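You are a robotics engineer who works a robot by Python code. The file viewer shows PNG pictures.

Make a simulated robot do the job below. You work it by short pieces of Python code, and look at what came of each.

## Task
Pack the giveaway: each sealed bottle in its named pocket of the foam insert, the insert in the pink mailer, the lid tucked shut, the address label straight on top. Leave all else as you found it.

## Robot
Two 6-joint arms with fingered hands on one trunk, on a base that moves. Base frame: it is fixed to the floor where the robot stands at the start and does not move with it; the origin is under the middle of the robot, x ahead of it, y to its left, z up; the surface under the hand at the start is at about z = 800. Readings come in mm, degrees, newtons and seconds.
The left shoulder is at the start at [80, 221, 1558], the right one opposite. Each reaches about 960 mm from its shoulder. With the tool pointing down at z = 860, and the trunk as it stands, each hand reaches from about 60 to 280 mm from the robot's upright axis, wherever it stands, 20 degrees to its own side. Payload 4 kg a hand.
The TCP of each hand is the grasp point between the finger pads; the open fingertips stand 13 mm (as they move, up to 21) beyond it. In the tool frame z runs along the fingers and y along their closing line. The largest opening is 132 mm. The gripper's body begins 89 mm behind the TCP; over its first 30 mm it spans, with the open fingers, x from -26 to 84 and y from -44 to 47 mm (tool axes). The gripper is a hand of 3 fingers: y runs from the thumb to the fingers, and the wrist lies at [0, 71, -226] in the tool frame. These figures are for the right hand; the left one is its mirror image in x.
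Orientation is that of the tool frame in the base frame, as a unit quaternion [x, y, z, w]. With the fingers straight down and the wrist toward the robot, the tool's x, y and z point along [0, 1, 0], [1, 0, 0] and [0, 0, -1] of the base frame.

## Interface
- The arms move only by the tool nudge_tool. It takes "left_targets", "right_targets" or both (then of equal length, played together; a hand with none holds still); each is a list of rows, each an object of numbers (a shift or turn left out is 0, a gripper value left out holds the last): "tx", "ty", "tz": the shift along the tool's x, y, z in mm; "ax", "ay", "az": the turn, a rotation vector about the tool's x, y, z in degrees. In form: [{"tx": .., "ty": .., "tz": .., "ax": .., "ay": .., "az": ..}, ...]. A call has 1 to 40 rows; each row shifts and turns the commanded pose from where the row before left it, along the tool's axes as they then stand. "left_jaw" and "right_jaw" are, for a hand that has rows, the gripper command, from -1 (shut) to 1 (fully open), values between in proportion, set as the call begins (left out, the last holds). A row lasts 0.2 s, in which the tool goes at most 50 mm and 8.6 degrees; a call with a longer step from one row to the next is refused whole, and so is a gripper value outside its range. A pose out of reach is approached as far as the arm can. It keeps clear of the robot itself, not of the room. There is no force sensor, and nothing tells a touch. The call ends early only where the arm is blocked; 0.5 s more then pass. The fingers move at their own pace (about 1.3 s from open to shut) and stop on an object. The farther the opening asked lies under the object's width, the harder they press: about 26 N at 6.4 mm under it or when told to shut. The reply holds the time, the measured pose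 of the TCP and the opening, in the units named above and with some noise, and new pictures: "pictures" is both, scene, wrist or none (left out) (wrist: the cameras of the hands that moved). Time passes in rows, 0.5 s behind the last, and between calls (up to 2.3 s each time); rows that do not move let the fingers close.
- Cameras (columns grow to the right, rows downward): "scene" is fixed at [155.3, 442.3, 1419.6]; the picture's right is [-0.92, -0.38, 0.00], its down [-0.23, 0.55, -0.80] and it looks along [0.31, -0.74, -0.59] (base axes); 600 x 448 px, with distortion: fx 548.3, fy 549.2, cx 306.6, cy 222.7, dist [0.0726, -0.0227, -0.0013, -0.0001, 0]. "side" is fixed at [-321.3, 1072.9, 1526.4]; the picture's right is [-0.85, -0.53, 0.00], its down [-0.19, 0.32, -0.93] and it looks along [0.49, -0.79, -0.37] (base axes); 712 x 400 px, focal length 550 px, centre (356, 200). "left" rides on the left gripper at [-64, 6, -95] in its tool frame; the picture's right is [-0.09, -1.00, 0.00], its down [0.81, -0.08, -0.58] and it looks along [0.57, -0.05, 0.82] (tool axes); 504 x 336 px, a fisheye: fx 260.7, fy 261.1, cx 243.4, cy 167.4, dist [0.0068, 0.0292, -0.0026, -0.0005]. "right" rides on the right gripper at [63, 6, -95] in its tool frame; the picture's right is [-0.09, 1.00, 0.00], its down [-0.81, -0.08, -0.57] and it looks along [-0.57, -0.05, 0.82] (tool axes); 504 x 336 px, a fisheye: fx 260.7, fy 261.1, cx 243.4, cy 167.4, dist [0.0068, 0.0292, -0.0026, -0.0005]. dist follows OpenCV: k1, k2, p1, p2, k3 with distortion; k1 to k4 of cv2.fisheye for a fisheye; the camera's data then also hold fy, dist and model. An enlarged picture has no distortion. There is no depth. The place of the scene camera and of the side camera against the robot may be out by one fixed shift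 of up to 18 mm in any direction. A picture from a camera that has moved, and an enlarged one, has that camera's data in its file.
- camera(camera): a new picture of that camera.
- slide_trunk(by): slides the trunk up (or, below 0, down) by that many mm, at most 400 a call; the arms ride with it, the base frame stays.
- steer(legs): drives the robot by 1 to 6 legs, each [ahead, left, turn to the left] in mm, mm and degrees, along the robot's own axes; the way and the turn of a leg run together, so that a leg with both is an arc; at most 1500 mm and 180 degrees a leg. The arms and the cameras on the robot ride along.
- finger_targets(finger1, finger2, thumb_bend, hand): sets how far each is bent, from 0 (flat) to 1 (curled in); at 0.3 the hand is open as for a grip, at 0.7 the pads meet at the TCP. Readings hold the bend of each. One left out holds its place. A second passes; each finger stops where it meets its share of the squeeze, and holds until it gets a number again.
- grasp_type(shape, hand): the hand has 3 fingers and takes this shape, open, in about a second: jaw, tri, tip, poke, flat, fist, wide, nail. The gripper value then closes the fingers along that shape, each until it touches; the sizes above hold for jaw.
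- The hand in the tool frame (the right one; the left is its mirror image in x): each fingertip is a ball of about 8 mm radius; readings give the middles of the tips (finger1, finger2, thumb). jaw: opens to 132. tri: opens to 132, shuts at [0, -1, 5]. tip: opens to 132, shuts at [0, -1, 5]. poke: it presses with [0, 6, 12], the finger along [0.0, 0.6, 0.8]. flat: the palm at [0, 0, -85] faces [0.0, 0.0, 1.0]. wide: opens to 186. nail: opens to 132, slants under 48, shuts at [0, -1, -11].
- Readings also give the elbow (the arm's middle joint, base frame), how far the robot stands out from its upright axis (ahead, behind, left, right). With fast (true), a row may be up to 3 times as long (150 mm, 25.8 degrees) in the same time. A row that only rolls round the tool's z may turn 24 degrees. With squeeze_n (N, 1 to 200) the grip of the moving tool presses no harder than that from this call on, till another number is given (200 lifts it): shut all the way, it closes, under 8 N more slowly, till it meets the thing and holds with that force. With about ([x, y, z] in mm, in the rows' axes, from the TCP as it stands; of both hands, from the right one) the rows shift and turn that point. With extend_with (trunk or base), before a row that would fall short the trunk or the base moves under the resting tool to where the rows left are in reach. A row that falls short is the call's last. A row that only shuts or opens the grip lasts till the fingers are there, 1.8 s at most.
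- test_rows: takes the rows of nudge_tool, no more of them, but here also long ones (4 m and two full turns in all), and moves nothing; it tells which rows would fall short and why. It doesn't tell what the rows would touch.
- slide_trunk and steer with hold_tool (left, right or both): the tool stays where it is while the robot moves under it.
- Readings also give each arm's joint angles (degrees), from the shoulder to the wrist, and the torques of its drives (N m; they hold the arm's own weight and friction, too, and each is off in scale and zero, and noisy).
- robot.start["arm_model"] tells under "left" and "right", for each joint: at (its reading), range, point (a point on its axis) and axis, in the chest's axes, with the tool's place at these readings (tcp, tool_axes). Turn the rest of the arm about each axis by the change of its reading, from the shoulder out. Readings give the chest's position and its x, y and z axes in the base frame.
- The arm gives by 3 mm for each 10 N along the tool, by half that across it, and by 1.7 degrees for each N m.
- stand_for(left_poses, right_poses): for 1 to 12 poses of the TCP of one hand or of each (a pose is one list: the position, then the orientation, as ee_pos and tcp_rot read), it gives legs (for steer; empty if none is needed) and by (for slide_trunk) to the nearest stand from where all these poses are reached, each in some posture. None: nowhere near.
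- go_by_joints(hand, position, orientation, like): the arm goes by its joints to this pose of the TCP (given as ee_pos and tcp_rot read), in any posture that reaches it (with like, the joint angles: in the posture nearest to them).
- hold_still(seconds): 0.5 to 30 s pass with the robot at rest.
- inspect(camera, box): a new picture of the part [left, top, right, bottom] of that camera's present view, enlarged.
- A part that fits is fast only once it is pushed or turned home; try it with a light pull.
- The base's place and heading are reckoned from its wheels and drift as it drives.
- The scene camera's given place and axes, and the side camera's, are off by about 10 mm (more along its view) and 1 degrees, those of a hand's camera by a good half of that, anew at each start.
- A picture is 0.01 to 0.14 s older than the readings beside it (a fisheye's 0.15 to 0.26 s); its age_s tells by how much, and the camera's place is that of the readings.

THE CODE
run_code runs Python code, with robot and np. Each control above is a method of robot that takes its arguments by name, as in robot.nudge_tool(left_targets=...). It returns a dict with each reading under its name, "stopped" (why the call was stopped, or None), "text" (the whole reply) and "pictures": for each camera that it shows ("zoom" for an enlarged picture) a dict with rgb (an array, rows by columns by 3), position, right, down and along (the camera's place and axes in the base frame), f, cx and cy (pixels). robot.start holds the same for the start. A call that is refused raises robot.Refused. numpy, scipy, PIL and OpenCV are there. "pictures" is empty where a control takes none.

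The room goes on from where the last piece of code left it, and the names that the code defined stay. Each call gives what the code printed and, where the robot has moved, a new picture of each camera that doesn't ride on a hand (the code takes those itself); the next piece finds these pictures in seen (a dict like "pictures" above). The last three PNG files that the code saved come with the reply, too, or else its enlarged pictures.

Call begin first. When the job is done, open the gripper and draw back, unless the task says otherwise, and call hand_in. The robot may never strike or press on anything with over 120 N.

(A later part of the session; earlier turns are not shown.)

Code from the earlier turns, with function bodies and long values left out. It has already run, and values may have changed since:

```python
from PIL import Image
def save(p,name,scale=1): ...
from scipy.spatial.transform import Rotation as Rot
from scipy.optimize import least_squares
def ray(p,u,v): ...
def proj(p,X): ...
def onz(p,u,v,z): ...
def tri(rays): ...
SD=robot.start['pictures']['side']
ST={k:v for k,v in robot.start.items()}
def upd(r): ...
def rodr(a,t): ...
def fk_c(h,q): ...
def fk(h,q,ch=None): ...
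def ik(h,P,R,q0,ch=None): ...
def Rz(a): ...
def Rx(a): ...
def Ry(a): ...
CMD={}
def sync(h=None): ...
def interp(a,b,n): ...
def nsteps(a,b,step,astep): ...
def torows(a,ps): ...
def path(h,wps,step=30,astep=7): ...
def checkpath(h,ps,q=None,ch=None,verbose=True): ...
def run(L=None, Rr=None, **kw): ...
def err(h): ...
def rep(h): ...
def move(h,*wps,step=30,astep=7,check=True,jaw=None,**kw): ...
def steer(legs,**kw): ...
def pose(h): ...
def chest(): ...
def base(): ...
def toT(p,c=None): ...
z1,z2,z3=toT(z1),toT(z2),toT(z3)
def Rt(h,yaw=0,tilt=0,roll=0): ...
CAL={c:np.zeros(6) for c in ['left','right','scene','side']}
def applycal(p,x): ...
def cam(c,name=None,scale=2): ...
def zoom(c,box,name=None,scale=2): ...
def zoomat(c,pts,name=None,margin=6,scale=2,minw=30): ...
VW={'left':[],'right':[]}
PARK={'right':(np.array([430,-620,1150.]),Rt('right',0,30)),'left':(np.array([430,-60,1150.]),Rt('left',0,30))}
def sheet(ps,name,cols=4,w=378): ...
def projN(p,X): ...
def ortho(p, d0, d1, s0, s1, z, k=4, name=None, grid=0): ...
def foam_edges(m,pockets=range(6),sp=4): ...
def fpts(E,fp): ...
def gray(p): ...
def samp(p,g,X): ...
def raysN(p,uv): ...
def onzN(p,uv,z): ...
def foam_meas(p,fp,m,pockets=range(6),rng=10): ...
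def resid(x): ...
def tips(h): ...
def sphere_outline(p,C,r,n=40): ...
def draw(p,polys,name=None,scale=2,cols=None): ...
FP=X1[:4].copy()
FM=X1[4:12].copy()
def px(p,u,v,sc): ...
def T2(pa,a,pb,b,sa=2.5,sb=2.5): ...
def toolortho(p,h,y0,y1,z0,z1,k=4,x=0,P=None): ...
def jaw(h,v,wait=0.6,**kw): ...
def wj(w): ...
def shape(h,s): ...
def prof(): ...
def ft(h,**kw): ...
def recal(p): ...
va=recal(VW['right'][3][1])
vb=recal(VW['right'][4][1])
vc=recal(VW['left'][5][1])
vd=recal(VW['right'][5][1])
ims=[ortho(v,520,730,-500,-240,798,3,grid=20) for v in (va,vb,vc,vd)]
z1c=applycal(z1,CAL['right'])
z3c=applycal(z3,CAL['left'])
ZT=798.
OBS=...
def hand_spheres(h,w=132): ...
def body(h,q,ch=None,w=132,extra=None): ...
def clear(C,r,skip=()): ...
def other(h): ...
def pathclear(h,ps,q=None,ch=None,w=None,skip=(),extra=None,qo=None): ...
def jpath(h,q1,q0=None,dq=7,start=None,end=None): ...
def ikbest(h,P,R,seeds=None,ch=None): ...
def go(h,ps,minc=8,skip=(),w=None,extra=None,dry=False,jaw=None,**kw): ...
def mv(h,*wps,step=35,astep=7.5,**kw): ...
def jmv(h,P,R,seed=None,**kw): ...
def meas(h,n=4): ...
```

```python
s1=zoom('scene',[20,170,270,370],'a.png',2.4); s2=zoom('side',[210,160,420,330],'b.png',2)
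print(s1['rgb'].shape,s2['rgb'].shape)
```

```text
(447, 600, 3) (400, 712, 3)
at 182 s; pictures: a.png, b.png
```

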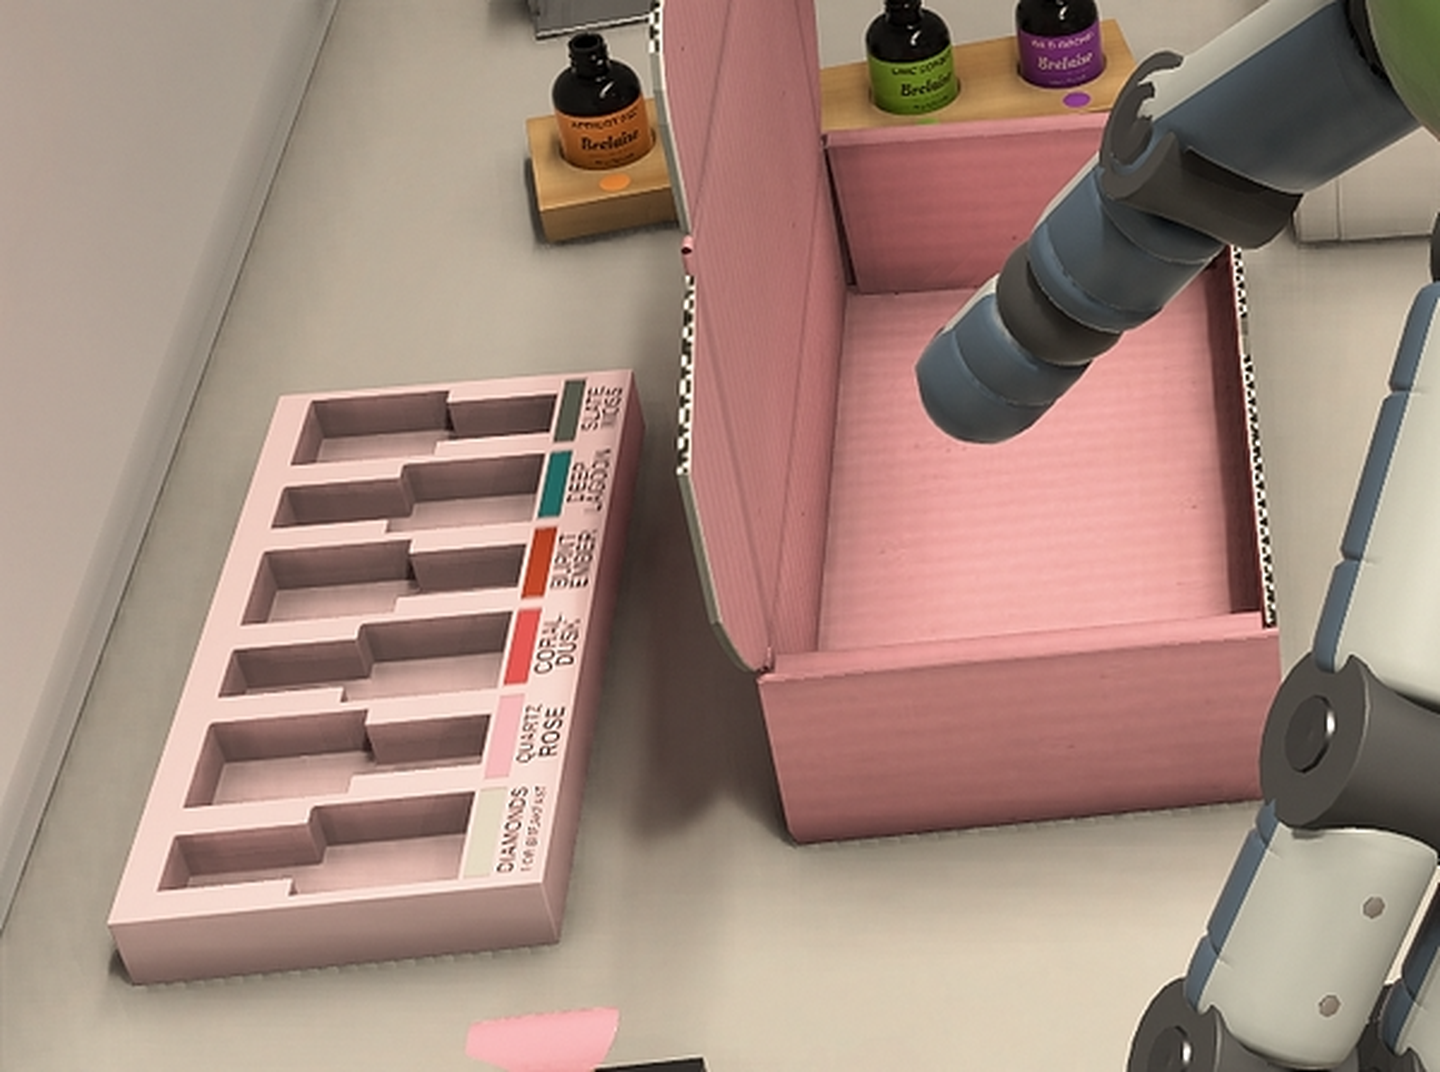

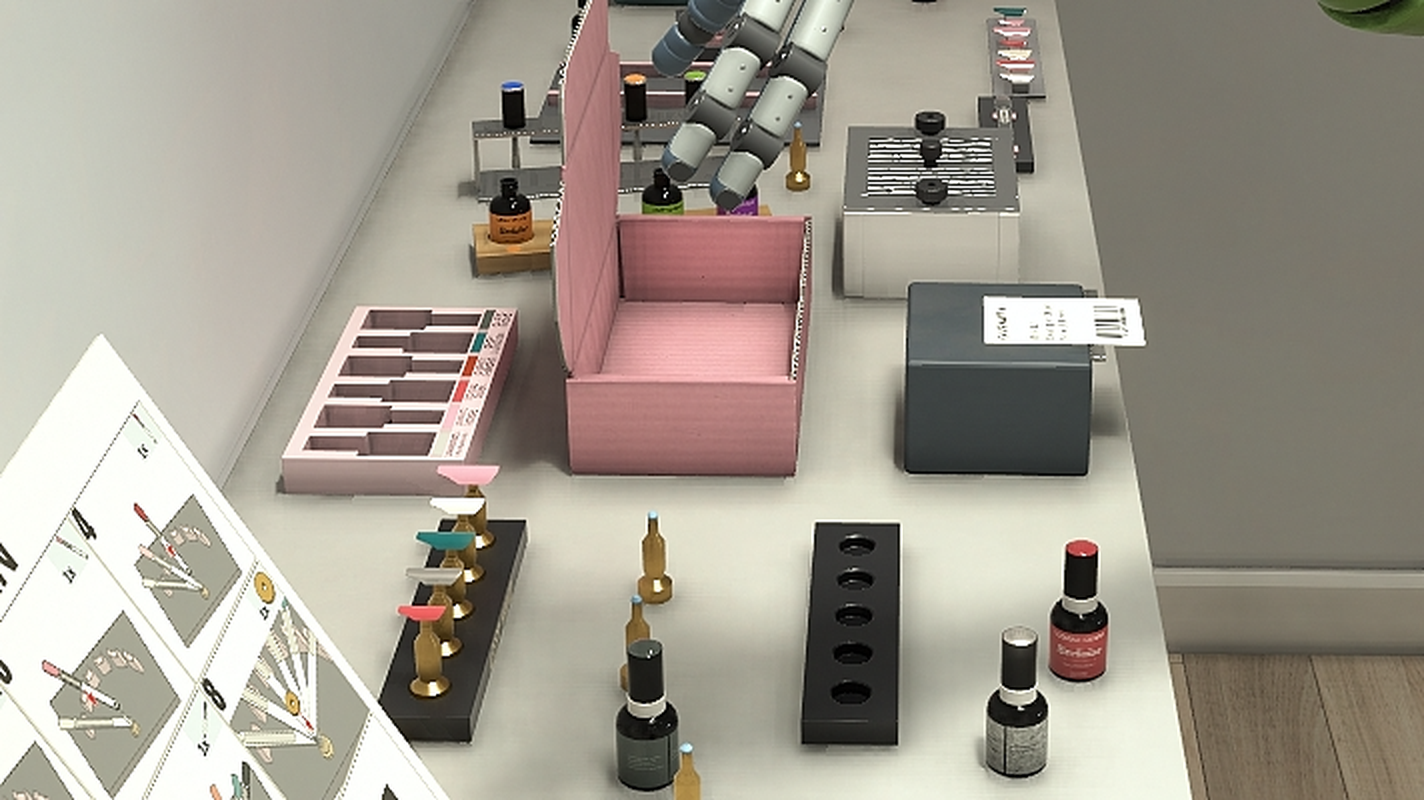

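```python
def fcorner(u,v,dz=0,fp=None):
    fp=FP if fp is None else fp
    return fp[:3]+Rz(fp[3])@np.array([u,v,dz])
Lf,Wf=FM[0],FM[1]
BL,BR,FR_,FL=fcorner(Wf/2,Lf/2),fcorner(Wf/2,-Lf/2),fcorner(-Wf/2,-Lf/2),fcorner(-Wf/2,Lf/2)
cs=[(BL,(108,923)),(BR,(280,396)),(FR_,(633,369)),(FL,(542,882)),((481.3,-299.5,988.2),(686,249)),((482.4,-248.3,962.7),(683,475)),((478.3,-537.6,860.6),(829,146)),((481.5,-286.5,860),(758,680))]
cd=[(BL,(283,457)),(BR,(358,307)),(FR_,(518,309)),(FL,(466,461)),((478.3,-537.6,860.6),(621,221)),((481.5,-286.5,860),(568,381)),((347.5,-286.5,860),(797,381)),((346,-545,860),(812,217))]
T=tips('left'); cd+=[(T[2],(672,57)),(T[0],(678,163)),(T[1],(727,190))]; cs+=[(T[2],(975,385))]
for c,p,L_,sc in [('scene',s1,cs,2.4),('side',s2,cd,2)]:
    def f(x):
        q=applycal(p['raw'],x)
        return np.r_[np.concatenate([(proj(q,X)-((np.array(uv)+.5)/sc-.5))*np.linalg.norm(np.array(X)-q['position'])/q['f']/1.0 for X,uv in L_]),x/[15,15,20,1.5,1.5,1.5]]
    r=least_squares(f,np.zeros(6),loss='soft_l1'); CAL[c]=r.x; print(c,r.x); print(r.fun[:-6].reshape(-1,2))
s1=recal(s1); s2=recal(s2)
print('foam bottom',T2(s1,(133,982),s2,(283,491),2.4,2),'box bottom',T2(s1,(797,840),s2,(572,473),2.4,2))
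SDc=applycal(toT(SD,'side'),CAL['side'])
for k,(u,v) in {'coral':(1081,549),'silver':(1020,635),'slate':(645,648)}.items():
    o,d=px(s2,u,v,2); print(k,o+d*(ZT+72-o[2])/d[2])
for k,(u,v) in {'pink':(359,147),'orange':(339.5,152.3)}.items(): print(k,onz(SDc,u,v,ZT+72))
```

```text
scene [-1.27 11.63  5.17 -0.07  0.39 -1.2 ]
[[-0.23  0.07]
 [ 0.78 -0.45]
 [ 0.39  0.4 ]
 [-0.23  0.53]
 [ 0.38  1.02]
 [-0.55 -0.63]
 [-2.58 -0.37]
 [ 0.54 -0.22]
 [ 0.05 -0.09]]
side [ -5.08   0.92 -13.08   0.18   0.41  -0.67]
[[ 0.09  0.76]
 [ 0.28 -0.24]
 [ 0.86  0.06]
 [-0.36  0.02]
 [-2.25 -1.6 ]
 [ 0.89 -0.4 ]
 [-0.5   1.09]
 [ 0.14  0.42]
 [-0.33 -0.25]
 [-0.42 -0.39]
 [ 0.68  0.26]]
foam bottom (array([ 648.52, -260.86,  797.48]), [1.2, 1.2]) box bottom (array([ 481.38, -287.99,  797.51]), [0.9, 0.9])
coral [193.19 -74.46 870.  ]
silver [228.29   9.97 870.  ]
slate [408.28  25.26 870.  ]
pink [  267.57 -1198.83   870.  ]
orange [  349.74 -1115.53   870.  ]
at 182 s; pictures: none, as the robot has not moved
```

```python
def pocket(i,fp=None):
    # returns centre of pocket (top plane), unit vector toward cap
    fp=FP if fp is None else fp
    c=fcorner((FM[5]+FM[6])/2,(2.5-i)*FM[2],0,fp); a=Rz(fp[3])@np.array([1.,0,0])*(1 if i%2==0 else -1)
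    return c,a
def placepose(h,i):
    c,a=pocket(i); P=c-a*20+[0,0,14]
    return P,Rt(h,FP[3]+(0 if i%2==0 else 180),0)
for bd in [-86,-40,0]:
  for bs in [-200,-300]:
    for zc in [1558,1500,1440]:
        ch=(np.array([bd,bs,zc],float),np.eye(3)); s_=''
        for i in [0,2,5,1]:
            P,R=placepose('right',i); sd=[0,40,0,40,40,-80,80] if i%2==0 else [0,40,0,40,-40,-80,-80]
            q,e=ik('right',P,R,sd,ch); C,r=body('right',q,ch,36); c=clear(C,r,('foam','table'))
            s_+=' | %d e%.0f el%.0f lid%.0f wall%.0f'%(i,e,q[3],c['lid'],c['wall'])
        print(bd,bs,zc,s_)
```

```text
-86 -200 1558  | 0 e48 el12 lid-9 wall61 | 2 e45 el12 lid-7 wall59 | 5 e72 el12 lid-12 wall65 | 1 e87 el12 lid-20 wall74
-86 -200 1500  | 0 e17 el12 lid16 wall36 | 2 e13 el12 lid18 wall34 | 5 e41 el12 lid12 wall41 | 1 e58 el12 lid1 wall52
-86 -200 1440  | 0 e0 el35 lid10 wall22 | 2 e0 el38 lid8 wall23 | 5 e14 el12 lid35 wall18 | 1 e31 el12 lid22 wall30
-86 -300 1558  | 0 e62 el12 lid-19 wall71 | 2 e51 el12 lid-12 wall63 | 5 e80 el12 lid-17 wall70 | 1 e109 el12 lid-21 wall88
-86 -300 1500  | 0 e31 el12 lid5 wall47 | 2 e19 el12 lid13 wall39 | 5 e50 el12 lid5 wall48 | 1 e80 el12 lid-15 wall68
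-86 -300 1440  | 0 e2 el12 lid27 wall24 | 2 e0 el33 lid12 wall23 | 5 e23 el12 lid27 wall25 | 1 e54 el12 lid4 wall49
-40 -200 1558  | 0 e18 el12 lid16 wall36 | 2 e15 el12 lid18 wall34 | 5 e41 el12 lid14 wall39 | 1 e58 el12 lid4 wall49
-40 -200 1500  | 0 e0 el37 lid19 wall22 | 2 e0 el39 lid17 wall23 | 5 e10 el12 lid38 wall14 | 1 e27 el12 lid26 wall26
-40 -200 1440  | 0 e0 el56 lid-4 wall22 | 2 e0 el58 lid-5 wall23 | 5 e0 el41 lid19 wall5 | 1 e0 el15 lid47 wall4
-40 -300 1558  | 0 e33 el12 lid5 wall47 | 2 e21 el12 lid13 wall39 | 5 e50 el12 lid8 wall45 | 1 e81 el12 lid-11 wall64
-40 -300 1500  | 0 e0 el12 lid30 wall22 | 2 e0 el34 lid20 wall23 | 5 e19 el12 lid31 wall22 | 1 e51 el12 lid9 wall44
-40 -300 1440  | 0 e0 el48 lid2 wall22 | 2 e0 el55 lid-3 wall23 | 5 e0 el32 lid28 wall5 | 1 e25 el12 lid29 wall24
0 -200 1558  | 0 e0 el29 lid30 wall22 | 2 e0 el33 lid28 wall23 | 5 e16 el12 lid34 wall18 | 1 e33 el12 lid23 wall29
0 -200 1500  | 0 e0 el54 lid8 wall22 | 2 e0 el55 lid7 wall23 | 5 e0 el39 lid34 wall5 | 1 e2 el12 lid46 wall6
0 -200 1440  | 0 e0 el68 lid-10 wall22 | 2 e0 el70 lid-11 wall23 | 5 e0 el57 lid3 wall5 | 1 e0 el47 lid15 wall4
0 -300 1558  | 0 e8 el12 lid24 wall28 | 2 e0 el25 lid30 wall23 | 5 e25 el12 lid27 wall25 | 1 e57 el12 lid7 wall45
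0 -300 1500  | 0 e0 el45 lid14 wall22 | 2 e0 el52 lid9 wall23 | 5 e0 el29 lid44 wall5 | 1 e27 el12 lid28 wall24
0 -300 1440  | 0 e0 el62 lid-6 wall22 | 2 e0 el67 lid-10 wall23 | 5 e0 el52 lid9 wall5 | 1 e0 el16 lid48 wall4
at 182 s; pictures: none, as the robot has not moved
```

```python
P,R=pose('left')
z=zoomat('side',[P+R@[a,0,b] for a in(-120,120) for b in(30,-290)],margin=5)
Rs=R@np.array([[0,1,0],[1,0,0],[0,0,1.]]).T
Image.fromarray(toolortho(z,'left',-130,130,-300,40,3,P=(P,Rs))).save('a.png')
BOT={'coral':np.array([193.2,-74.5]),'silver':np.array([228.3,10.]),'slate':np.array([408.3,25.3])}
for bd,bs,zc in [(0,-130,1530),(-20,-130,1510),(10,-130,1545)]:
    ch=(np.array([bd,bs,zc],float),np.eye(3)); s_=''
    for i in [0,2,5]:
        P,R=placepose('right',i); sd=[0,40,0,40,40,-80,80] if i%2==0 else [0,40,0,40,-40,-80,-80]
        q,e=ik('right',P,R,sd,ch); C,r=body('right',q,ch,36); c=clear(C,r,('foam','table'))
        s_+=' | %d e%.0f el%.0f lid%.0f'%(i,e,q[3],c['lid'])
    print(bd,bs,zc,s_)
    for k,b in BOT.items():
        for yaw in (45,0):
            for zz in (858,960):
                print('   ',k,yaw,zz,[np.round(q) for q in ikbest('left',np.r_[b,zz],Rt('left',yaw,0),[[0,0,0,100,30,-80,120]],ch)])
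    for H in [(380,bs,1020),(380,bs,1080),(420,bs,1020)]:
        print('  HO',H,[np.round(q) for q in ikbest('left',np.array(H)+[0,0,44],Rt('left',45,0),[[0,0,0,100,30,-80,120]],ch)],[np.round(q) for q in ikbest('right',H,Rt('right',45,90),[[0,0,0,100,80,-60,0]],ch)])
```

```text
0 -130 1530  | 0 e0 el46 lid18 | 2 e0 el44 lid19 | 5 e0 el12 lid46
    coral 45 858 []
    coral 45 960 []
    coral 0 858 [array([-39., -33.,   0., 110.,  37., -56., 114.])]
    coral 0 960 [array([-39., -36.,   0., 129.,  33., -69., 124.])]
    silver 45 858 [array([-17., -40.,   0., 113.,  28., -40., 136.])]
    silver 45 960 [array([-17., -44.,   0., 132.,  22., -54., 144.])]
    silver 0 858 [array([ -4., -33.,   0., 110.,  41., -78.,  85.])]
    silver 0 960 [array([ -4., -36.,   0., 129.,  40., -90.,  95.])]
    slate 45 858 [array([ -3., -14.,   0.,  98.,  31., -56., 127.])]
    slate 45 960 [array([ -3., -15.,   0., 116.,  27., -71., 136.])]
    slate 0 858 [array([  1.,  -6.,   0.,  91.,  40., -86.,  86.])]
    slate 0 960 [array([  1.,  -7.,   0., 109.,  41., -99.,  97.])]
  HO (380, -130, 1020) [array([-34.,  -7.,   0., 127.,   7., -80., 170.])] [array([ -3., -23.,   0.,  94.,  93., -82., -20.])]
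  HO (380, -130, 1080) [array([-34.,  -2.,   0., 133.,   7., -91., 172.])] [array([ -3., -27.,   0., 106.,  91., -82., -10.])]
  HO (420, -130, 1020) [array([-30.,  -2.,   0., 121.,  10., -81., 167.])] [array([ -3., -18.,   0.,  90.,  92., -83., -18.])]
-20 -130 1510  | 0 e0 el45 lid15 | 2 e0 el43 lid16 | 5 e2 el12 lid45
    coral 45 858 []
    coral 45 960 []
    coral 0 858 [array([-35., -32.,   0., 113.,  37., -62., 113.])]
    coral 0 960 [array([-35., -34.,   0., 131.,  33., -75., 122.])]
    silver 45 858 [array([-14., -38.,   0., 116.,  27., -46., 136.])]
    silver 45 960 [array([-14., -41.,   0., 134.,  22., -60., 144.])]
    silver 0 858 [array([ -3., -31.,   0., 113.,  40., -82.,  88.])]
    silver 0 960 [array([ -4., -33.,   0., 131.,  40., -94.,  98.])]
    slate 45 858 [array([ -3., -11.,   0.,  99.,  30., -59., 129.])]
    slate 45 960 [array([ -3., -11.,   0., 116.,  26., -75., 138.])]
    slate 0 858 [array([  1.,  -4.,   0.,  92.,  40., -89.,  88.])]
    slate 0 960 [array([   1.,   -4.,    0.,  109.,   41., -102.,   99.])]
  HO (380, -130, 1020) [array([-32.,  -3.,   0., 126.,   8., -84., 169.])] [array([ -3., -22.,   0.,  96.,  92., -82., -16.])]
  HO (380, -130, 1080) [array([-32.,   2.,   0., 132.,   8., -95., 171.])] [array([ -3., -25.,   0., 108.,  91., -82.,  -6.])]
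  HO (420, -130, 1020) [array([-29.,   2.,   0., 121.,  11., -84., 166.])] [array([ -2., -16.,   0.,  92.,  92., -83., -14.])]
10 -130 1545  | 0 e0 el44 lid22 | 2 e0 el42 lid23 | 5 e2 el12 lid45
    coral 45 858 []
    coral 45 960 []
    coral 0 858 [array([-42., -34.,   0., 108.,  38., -52., 114.])]
    coral 0 960 [array([-41., -38.,   0., 127.,  32., -65., 124.])]
    silver 45 858 [array([-19., -40.,   0., 110.,  28., -37., 136.])]
    silver 45 960 [array([-19., -45.,   0., 130.,  22., -50., 145.])]
    silver 0 858 [array([ -4., -34.,   0., 108.,  41., -75.,  83.])]
    silver 0 960 [array([ -4., -38.,   0., 127.,  40., -87.,  93.])]
    slate 45 858 [array([ -3., -15.,   0.,  96.,  32., -54., 125.])]
    slate 45 960 [array([ -3., -17.,   0., 115.,  27., -68., 135.])]
    slate 0 858 [array([  1.,  -7.,   0.,  89.,  40., -84.,  84.])]
    slate 0 960 [array([  1.,  -9.,   0., 108.,  40., -98.,  95.])]
  HO (380, -130, 1020) [array([-35.,  -9.,   0., 126.,   7., -77., 171.])] [array([ -3., -24.,   0.,  91.,  93., -82., -23.])]
  HO (380, -130, 1080) [] [array([ -3., -27.,   0., 104.,  92., -82., -13.])]
  HO (420, -130, 1020) [array([-31.,  -4.,   0., 121.,   9., -78., 167.])] [array([ -3., -18.,   0.,  87.,  93., -83., -21.])]
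at 182 s; pictures: a.png
```

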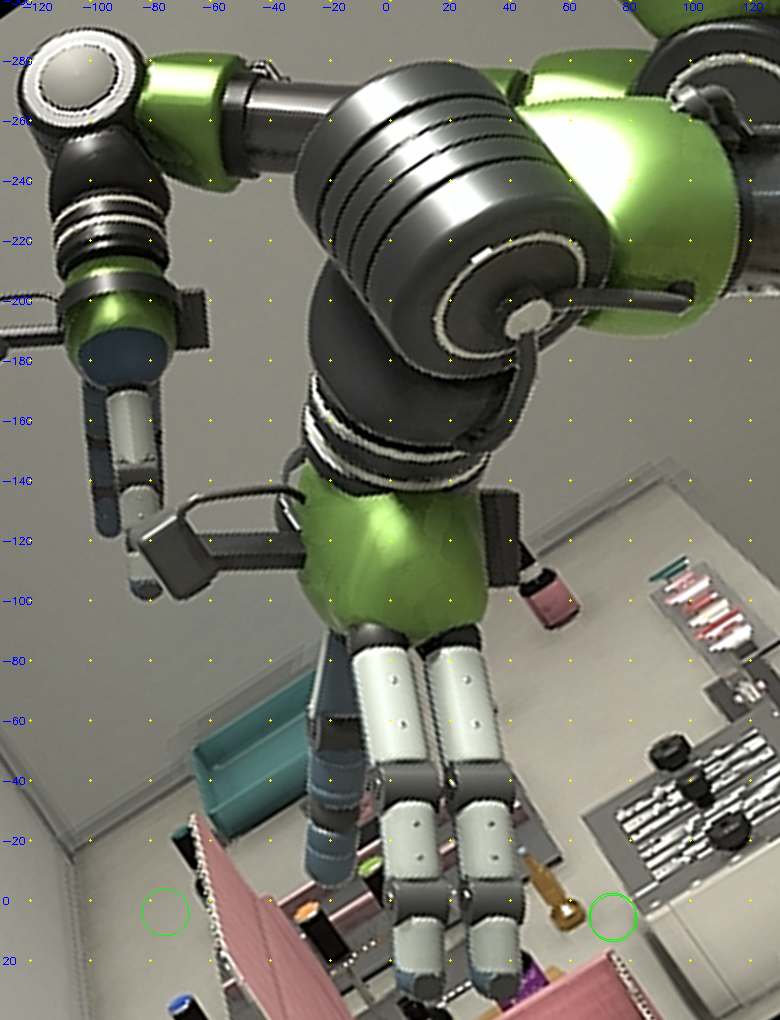

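```python
def hand_spheres(h,w=132):
    sx=1 if h=='right' else -1; t=w/2+8; k=min(w,132)/132
    S=[((0,16,-112),31),((0,-16,-112),31),((sx*69,6,-114),18),((sx*48,6,-122),14),((-sx*30,0,-118),17),((0,15,-150),34),((0,40,-185),38),((0,71,-226),52)]
    for x in (12,-12):
        for y,z,r in [(t,5,8),((t+40+25*k)/2+3,-14,9),(46+14*k,-40,10),(40,-62,10)]: S.append(((x,y,z),r))
    for y,z,r in [(t,4,8.5),((t+46+16*k)/2,-18,9.5),(50+12*k,-43,11),(42,-65,10)]: S.append(((0,-y,z),r))
    return np.array([s[0] for s in S],float),np.array([s[1] for s in S],float)
o,d=ray(SDc,493,270); print('column front',o+d*(-303-60-o[1])/d[1],o+d*(-303+60-o[1])/d[1],base())
def goto(d,s,th=0,**kw):
    b=base(); v=Rz(-b[2])@np.array([d-b[0],s-b[1],0])
    r=upd(robot.steer(legs=[[float(v[0]),float(v[1]),float(th-b[2])]],**kw)); sync(); print('base',base(),r['stopped']); return r
def trunk(z,**kw):
    r=upd(robot.slide_trunk(by=float(z-ST['chest position'][2]),**kw)); sync(); print('chest',chest()[0],r['stopped']); return r
jmv('left',(330,-130,1170),Rt('left',0,40))
jmv('right',(360,-520,1170),Rt('right',0,40))
```

```text
column front [-130.89 -363.    733.  ] [ -95.78 -243.    798.67] [ -85.87 -303.45    0.4 ]
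left rows 5 ik 0.0 jump 5 q [  7. -24.   0. 144.  44. -87.  80.] {'poster': 120, 'lid': 179, 'gold': 285, 'printer': 289}
left pos [ 331.64 -129.48 1169.6 ] err [ 1.64  0.52 -0.4 ] [ 0.15 -0.04  0.1 ] w 132.0 q [7.0, -24.0, 0.0, 144.8, 44.3, -87.1, 79.5]
right rows 4 ik 0.0 jump 5 q [ 17. -17.   0. 140.  49. -94.  76.] {'lid': 113, 'arm': 229, 'brushes': 238, 'wall': 254}
right pos [ 360.69 -520.72 1167.5 ] err [ 0.69 -0.72 -2.5 ] [ 0.11 -0.03  0.2 ] w 130.2 q [16.9, -17.3, 0.0, 140.0, 49.6, -94.4, 75.3]
at 185 s; pictures: scene, side
```

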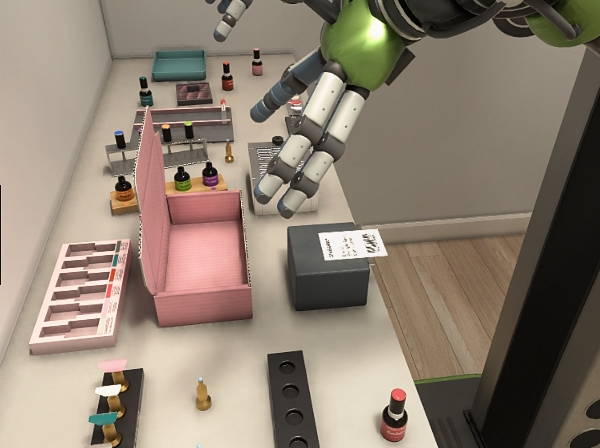

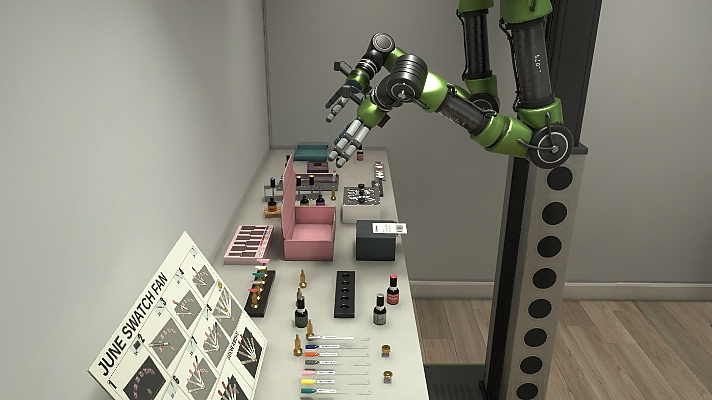

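```python
goto(15,-130); trunk(1535)
mv('right',((520,-370,1110),Rt('right',0,28)))
upd(robot.hold_still(seconds=0.5))
def fit_foam(ps,fp,pockets=range(6),rng=12,freez=False):
    M=[]
    for p in ps:
        f,ok,uv=foam_meas(p,fp,FM,pockets,rng); M.append((p,ok,uv))
    E=foam_edges(FM,pockets)
    def res(x):
        g=np.array([x[0],x[1],x[2] if freez else fp[2],x[3]]); P,N=fpts(E,g)
        return np.r_[np.concatenate([((onzN(p,uv[ok],g[2])-P[ok])*N[ok]).sum(1) for p,ok,uv in M]),0.01*(x[2]-fp[2])]
    s=least_squares(res,f,loss='soft_l1',f_scale=0.4)
    print('foam fit',s.x,'n',[int(m[1].sum()) for m in M],'of',len(E),'med res %.2f'%np.median(np.abs(s.fun)))
    return s.x
def foamcorners(fp=None): return [fcorner(a*Wf/2,b*Lf/2,0,fp) for a,b in [(1,1),(1,-1),(-1,-1),(-1,1),(1,1)]]
z=zoomat('right',foamcorners(),margin=12); fp=fit_foam([z],FP); fit_foam([z],FP,freez=True)
draw(z,[foamcorners(fp)],'a.png');
```

```text
base [  16.6 -132.6   -0.3] None
chest [  15.65 -132.61 1538.  ] None
right rows 3 ik 0.0 jump 6 q [  15.   -2.    0.  124.   47. -102.   83.] {'lid': 58, 'wall': 145, 'printer': 208, 'box': 233}
right pos [ 521.84 -369.78 1109.  ] err [ 1.84  0.22 -1.  ] [-0.03  0.23 -0.14] w 130.2 q [14.8, -2.5, 0.0, 124.2, 46.6, -101.8, 83.1]
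foam fit [ 592.66 -369.37  819.58   -0.46] n [242] of 242 med res 0.06
foam fit [ 592.59 -369.38  820.06   -0.46] n [242] of 242 med res 0.06
at 190 s; pictures: scene, side, a.png
```

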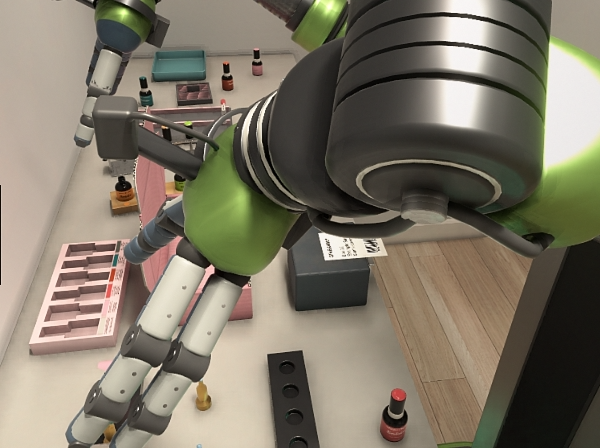

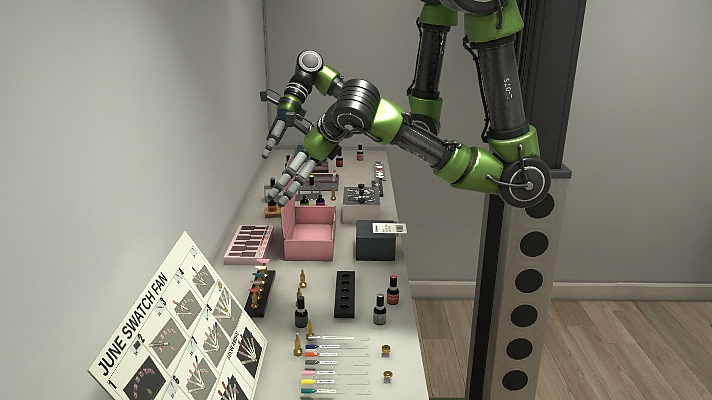

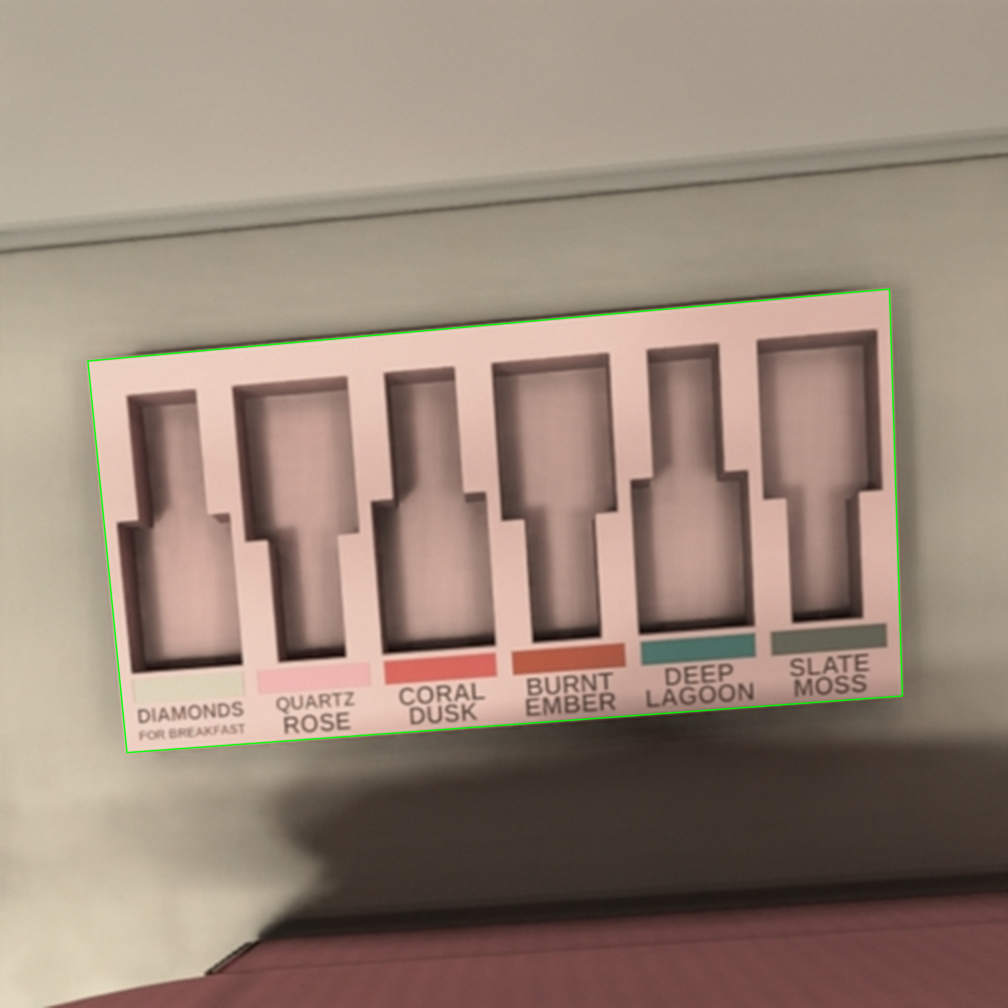

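```python
FP=fp.copy()
mv('right',((430,-400,1110),Rt('right',0,45)))
b=BOT['silver']
jmv('left',np.r_[b+[40,0],980],Rt('left',0,0),jaw=wj(60))
upd(robot.hold_still(seconds=0.5))
v1=zoomat('left',[np.r_[b,ZT],np.r_[b,ZT+75]],'a.png',margin=30)
mv('left',(np.r_[b,905],Rt('left',0,0)))
upd(robot.hold_still(seconds=0.5))
v2=zoomat('left',[np.r_[b,ZT],np.r_[b,ZT+75]],'b.png',margin=35)
v3=zoomat('side',[np.r_[b,ZT],np.r_[b,ZT+75]],'c.png',margin=8)
```

```text
right rows 3 ik 0.0 jump 11 q [ 33. -24.   0. 135.  57. -96.  55.] {'lid': 51, 'wall': 179, 'printer': 216, 'arm': 220}
right pos [ 431.05 -398.8  1108.  ] err [ 1.05  1.2  -2.  ] [-0.07 -0.    0.32] w 130.2 q [32.9, -24.3, 0.0, 135.4, 57.0, -95.9, 54.0]
left rows 6 ik 0.0 jump 3 q [ -2. -32.   0. 129.  40. -94.  97.] {'poster': 55, 'gold': 153, 'rack': 154, 'table': 169}
left pos [267.74   9.89 979.3 ] err [-0.56 -0.11 -0.7 ] [-0.17 -0.19  0.1 ] w 59.7 q [-2.2, -32.9, 0.0, 129.6, 40.2, -93.2, 96.0]
left rows 3 ik 0.0 jump 4 q [ -3. -37.   0. 119.  40. -82.  88.] {'table': 94, 'rack': 97, 'gold': 140, 'poster': 156}
left pos [227.22  10.7  903.9 ] err [-1.08  0.7  -1.1 ] [-0.14 -0.08  0.1 ] w 59.8 q [-2.7, -38.0, 0.0, 119.2, 40.7, -81.2, 86.5]
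at 196 s; pictures: scene, side, a.png, b.png, c.png
```

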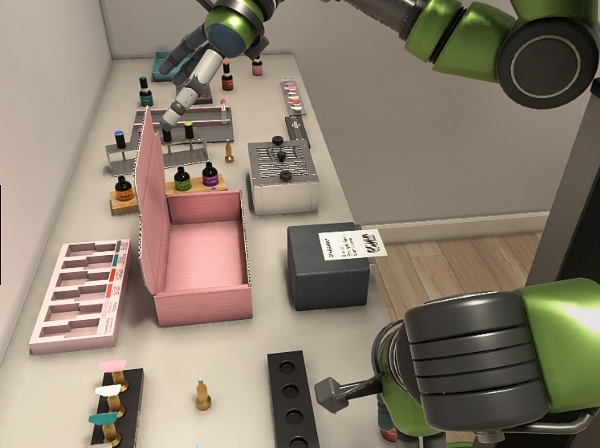

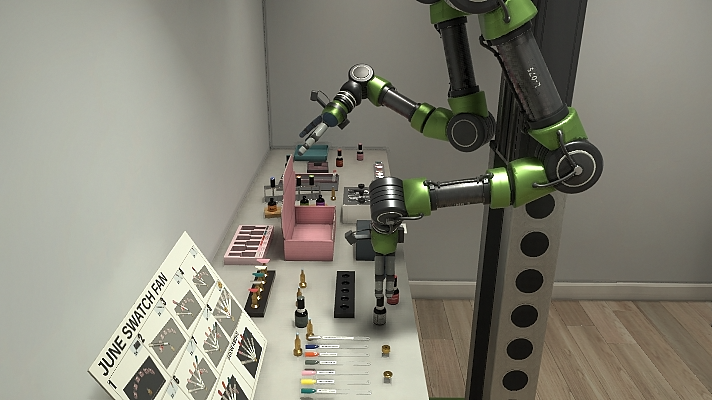

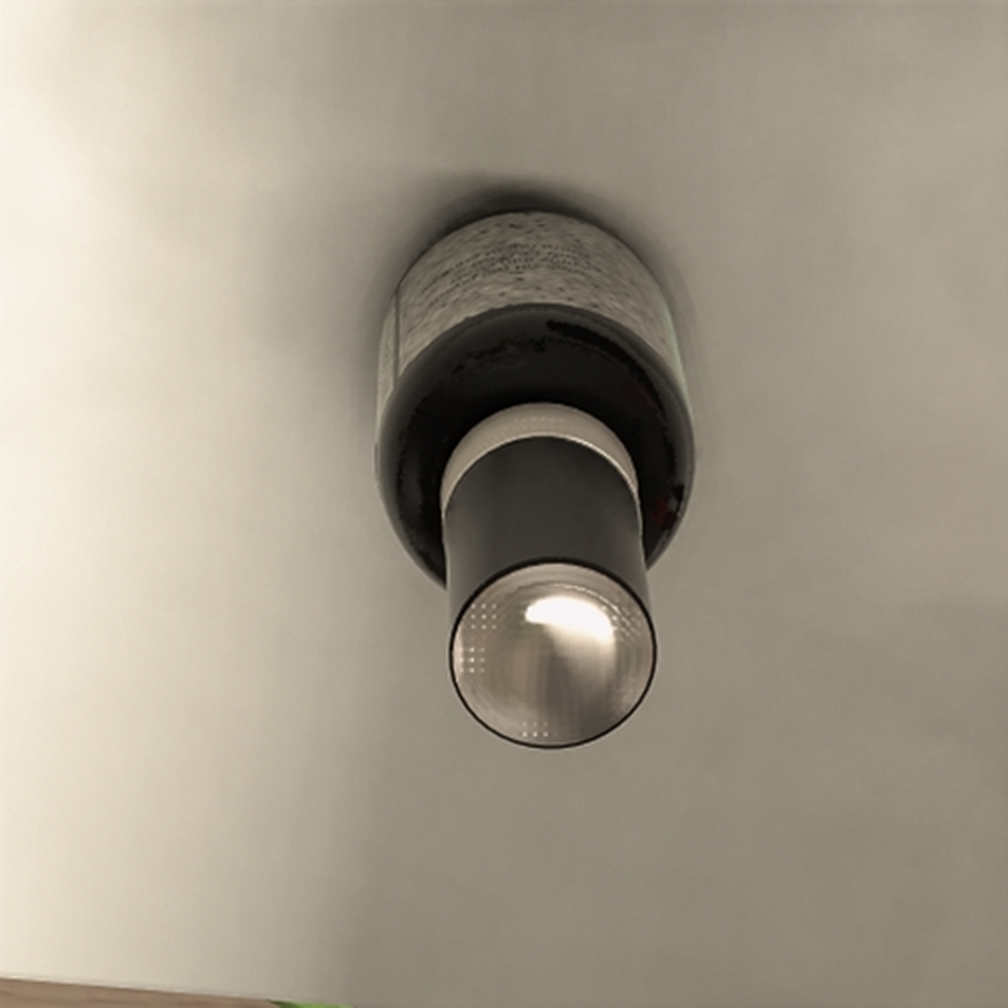

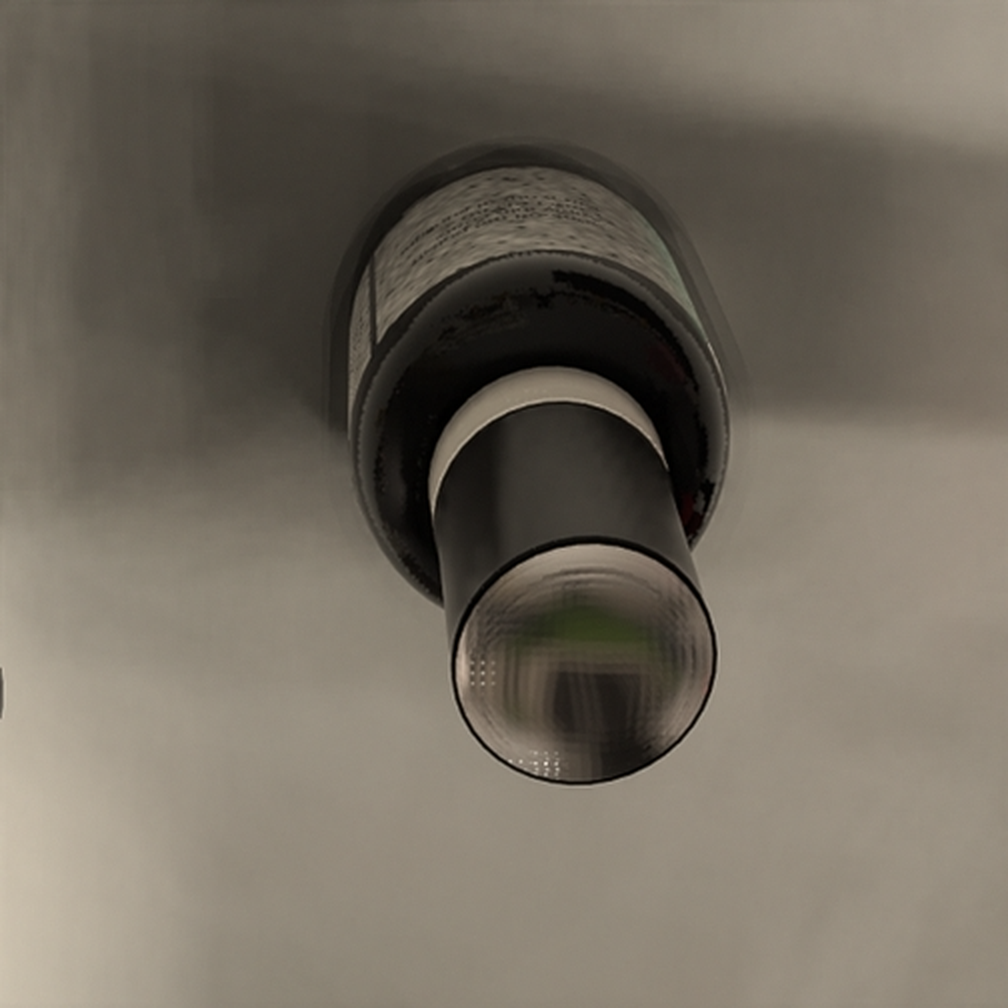

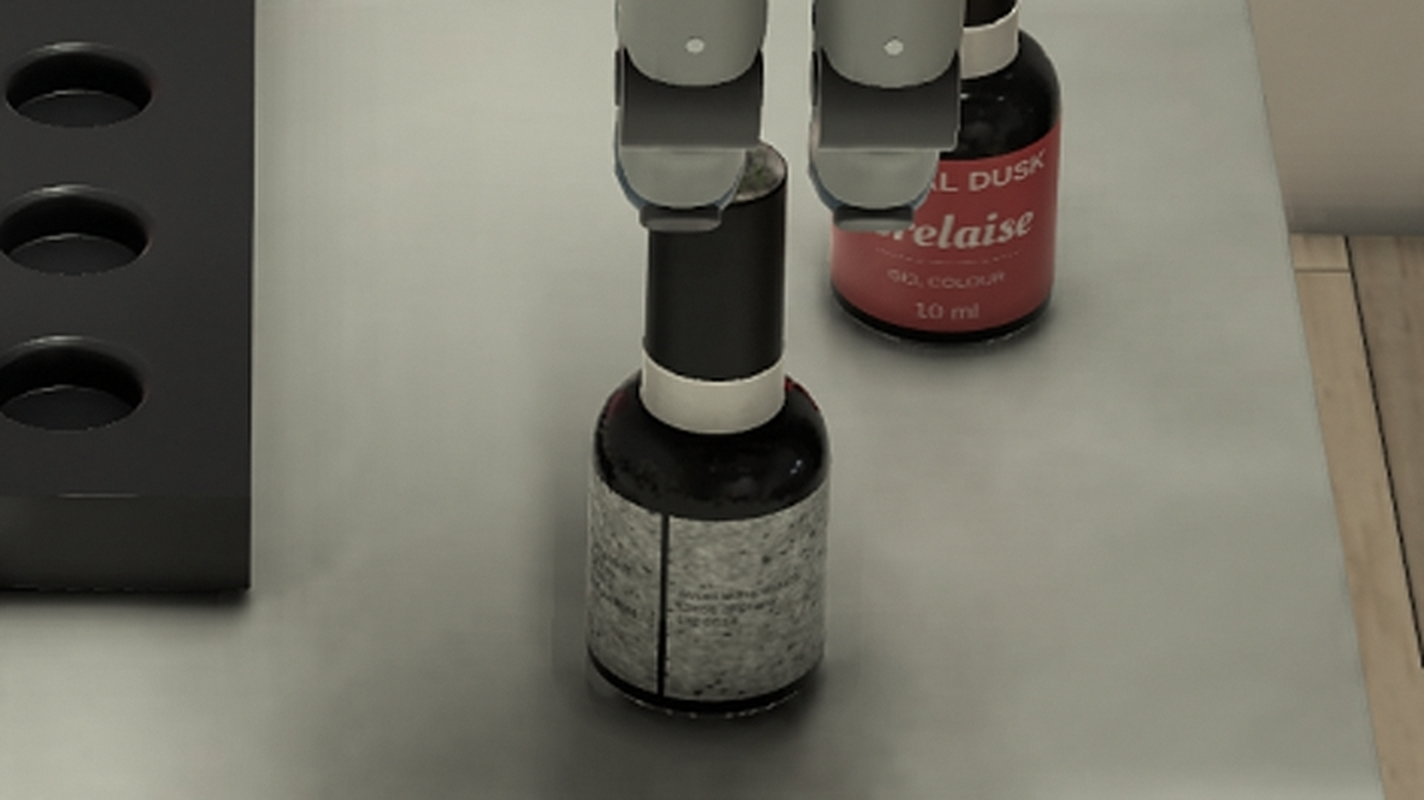

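```python
X,e=tri([px(v1,553,653,2),px(v2,585,661,2),px(v3,718,172,2)]); print(X,e, tri([px(v1,553,653,2),px(v2,585,661,2)]))
def ons(p,u,v,sc,s):
    o,d=px(p,u,v,sc); return o+d*(s-o[1])/d[1]
for n,(u,v),off in [('body L',(589,560),0),('body R',(829,560),0),('cap L',(648,260),0),('cap R',(786,260),0),('cap top front',(718,200),8.5),('ring top front',(714,380),8.7),('ring bot front',(714,433),8.7),('label top front',(708,520),15),('label bot front',(706,700),15),('bottom front',(706,714),14)]:
    print(n,ons(v3,u,v,2,X[1]+off))
for p,pts in [(v2,[(452,668),(718,655)]),(v1,[(449,655),(657,652)])]:
    a,b_=[onz(p,(u+.5)/2-.5,(v+.5)/2-.5,X[2]) for u,v in pts]; print('cap dia',np.linalg.norm(a-b_),(a+b_)/2)
```

```text
[228.36   5.55 865.59] [0.5, 0.6, 0.4] (array([235.36,   7.42, 880.18]), [0.1, 0.1])
body L [242.82   5.55 808.25]
body R [212.12   5.55 808.61]
cap L [236.49   5.55 852.81]
cap R [219.06   5.55 853.02]
cap top front [228.43  14.05 866.9 ]
ring top front [228.17  14.25 840.82]
ring bot front [227.94  14.25 833.02]
label top front [228.71  20.55 824.29]
label bot front [228.17  20.55 797.51]
bottom front [228.05  19.55 794.73]
cap dia 17.85186252361684 [228.89   5.21 865.59]
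cap dia 17.455650414797095 [228.15   5.98 865.59]
at 196 s; pictures: none, as the robot has not moved
```

```python
BH=72.6
def bottle_lines(B0,ax,p=None,n=36):
    ax=ax/np.linalg.norm(ax); a=np.cross(ax,[0.21,0.37,0.9]); a/=np.linalg.norm(a); b=np.cross(ax,a); t=np.linspace(0,2*np.pi,n)
    return [B0+ax*h+r*(np.outer(np.cos(t),a)+np.outer(np.sin(t),b)) for h,r in [(2.8,15.25),(29.6,15.25),(38.3,8.9),(46,8.9),(BH-0.5,8.7)]]
def settle(h,P,R=None,tol=0.7,n=2):
    # trim the command so that the measured pose meets P
    for i in range(n):
        p,Rm=pose(h); e=np.array(P)-p
        if np.linalg.norm(e)<tol: break
        t=(CMD[h][0]+e,CMD[h][1])
        run(L=[t]) if h=='left' else run(Rr=[t])
    print(h,'settled',pose(h)[0],'aim',np.array(P))
b=np.array([229.5,5.8])
jaw('left',wj(36),wait=0)
mv('left',(np.r_[b+[0,-2.5],863],None),step=15); settle('left',np.r_[b+[0,-2.5],863])
upd(robot.hold_still(seconds=0.5))
v=zoomat('left',[np.r_[b,ZT],np.r_[b,ZT+75]],margin=45)
draw(v,bottle_lines(np.r_[b,797.5],np.array([0,0,1.]))+[sphere_outline(v,c,8) for c in tips('left')],'a.png')
v3=zoomat('side',[np.r_[b,ZT],np.r_[b,ZT+75]],'c.png',margin=8)
```

```text
left rows 3 ik 0.0 jump 3 q [ -6. -35.   0. 111.  41. -75.  86.] {'table': 52, 'rack': 65, 'gold': 131, 'poster': 179}
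left pos [228.69   3.56 860.4 ] err [-0.81  0.26 -2.6 ] [-0.03 -0.11  0.1 ] w 35.6 q [-5.7, -35.5, 0.0, 110.7, 41.6, -74.7, 84.6]
left settled [229.38   3.72 863.5 ] aim [229.5   3.3 863. ]
at 199 s; pictures: scene, side, a.png, c.png
```

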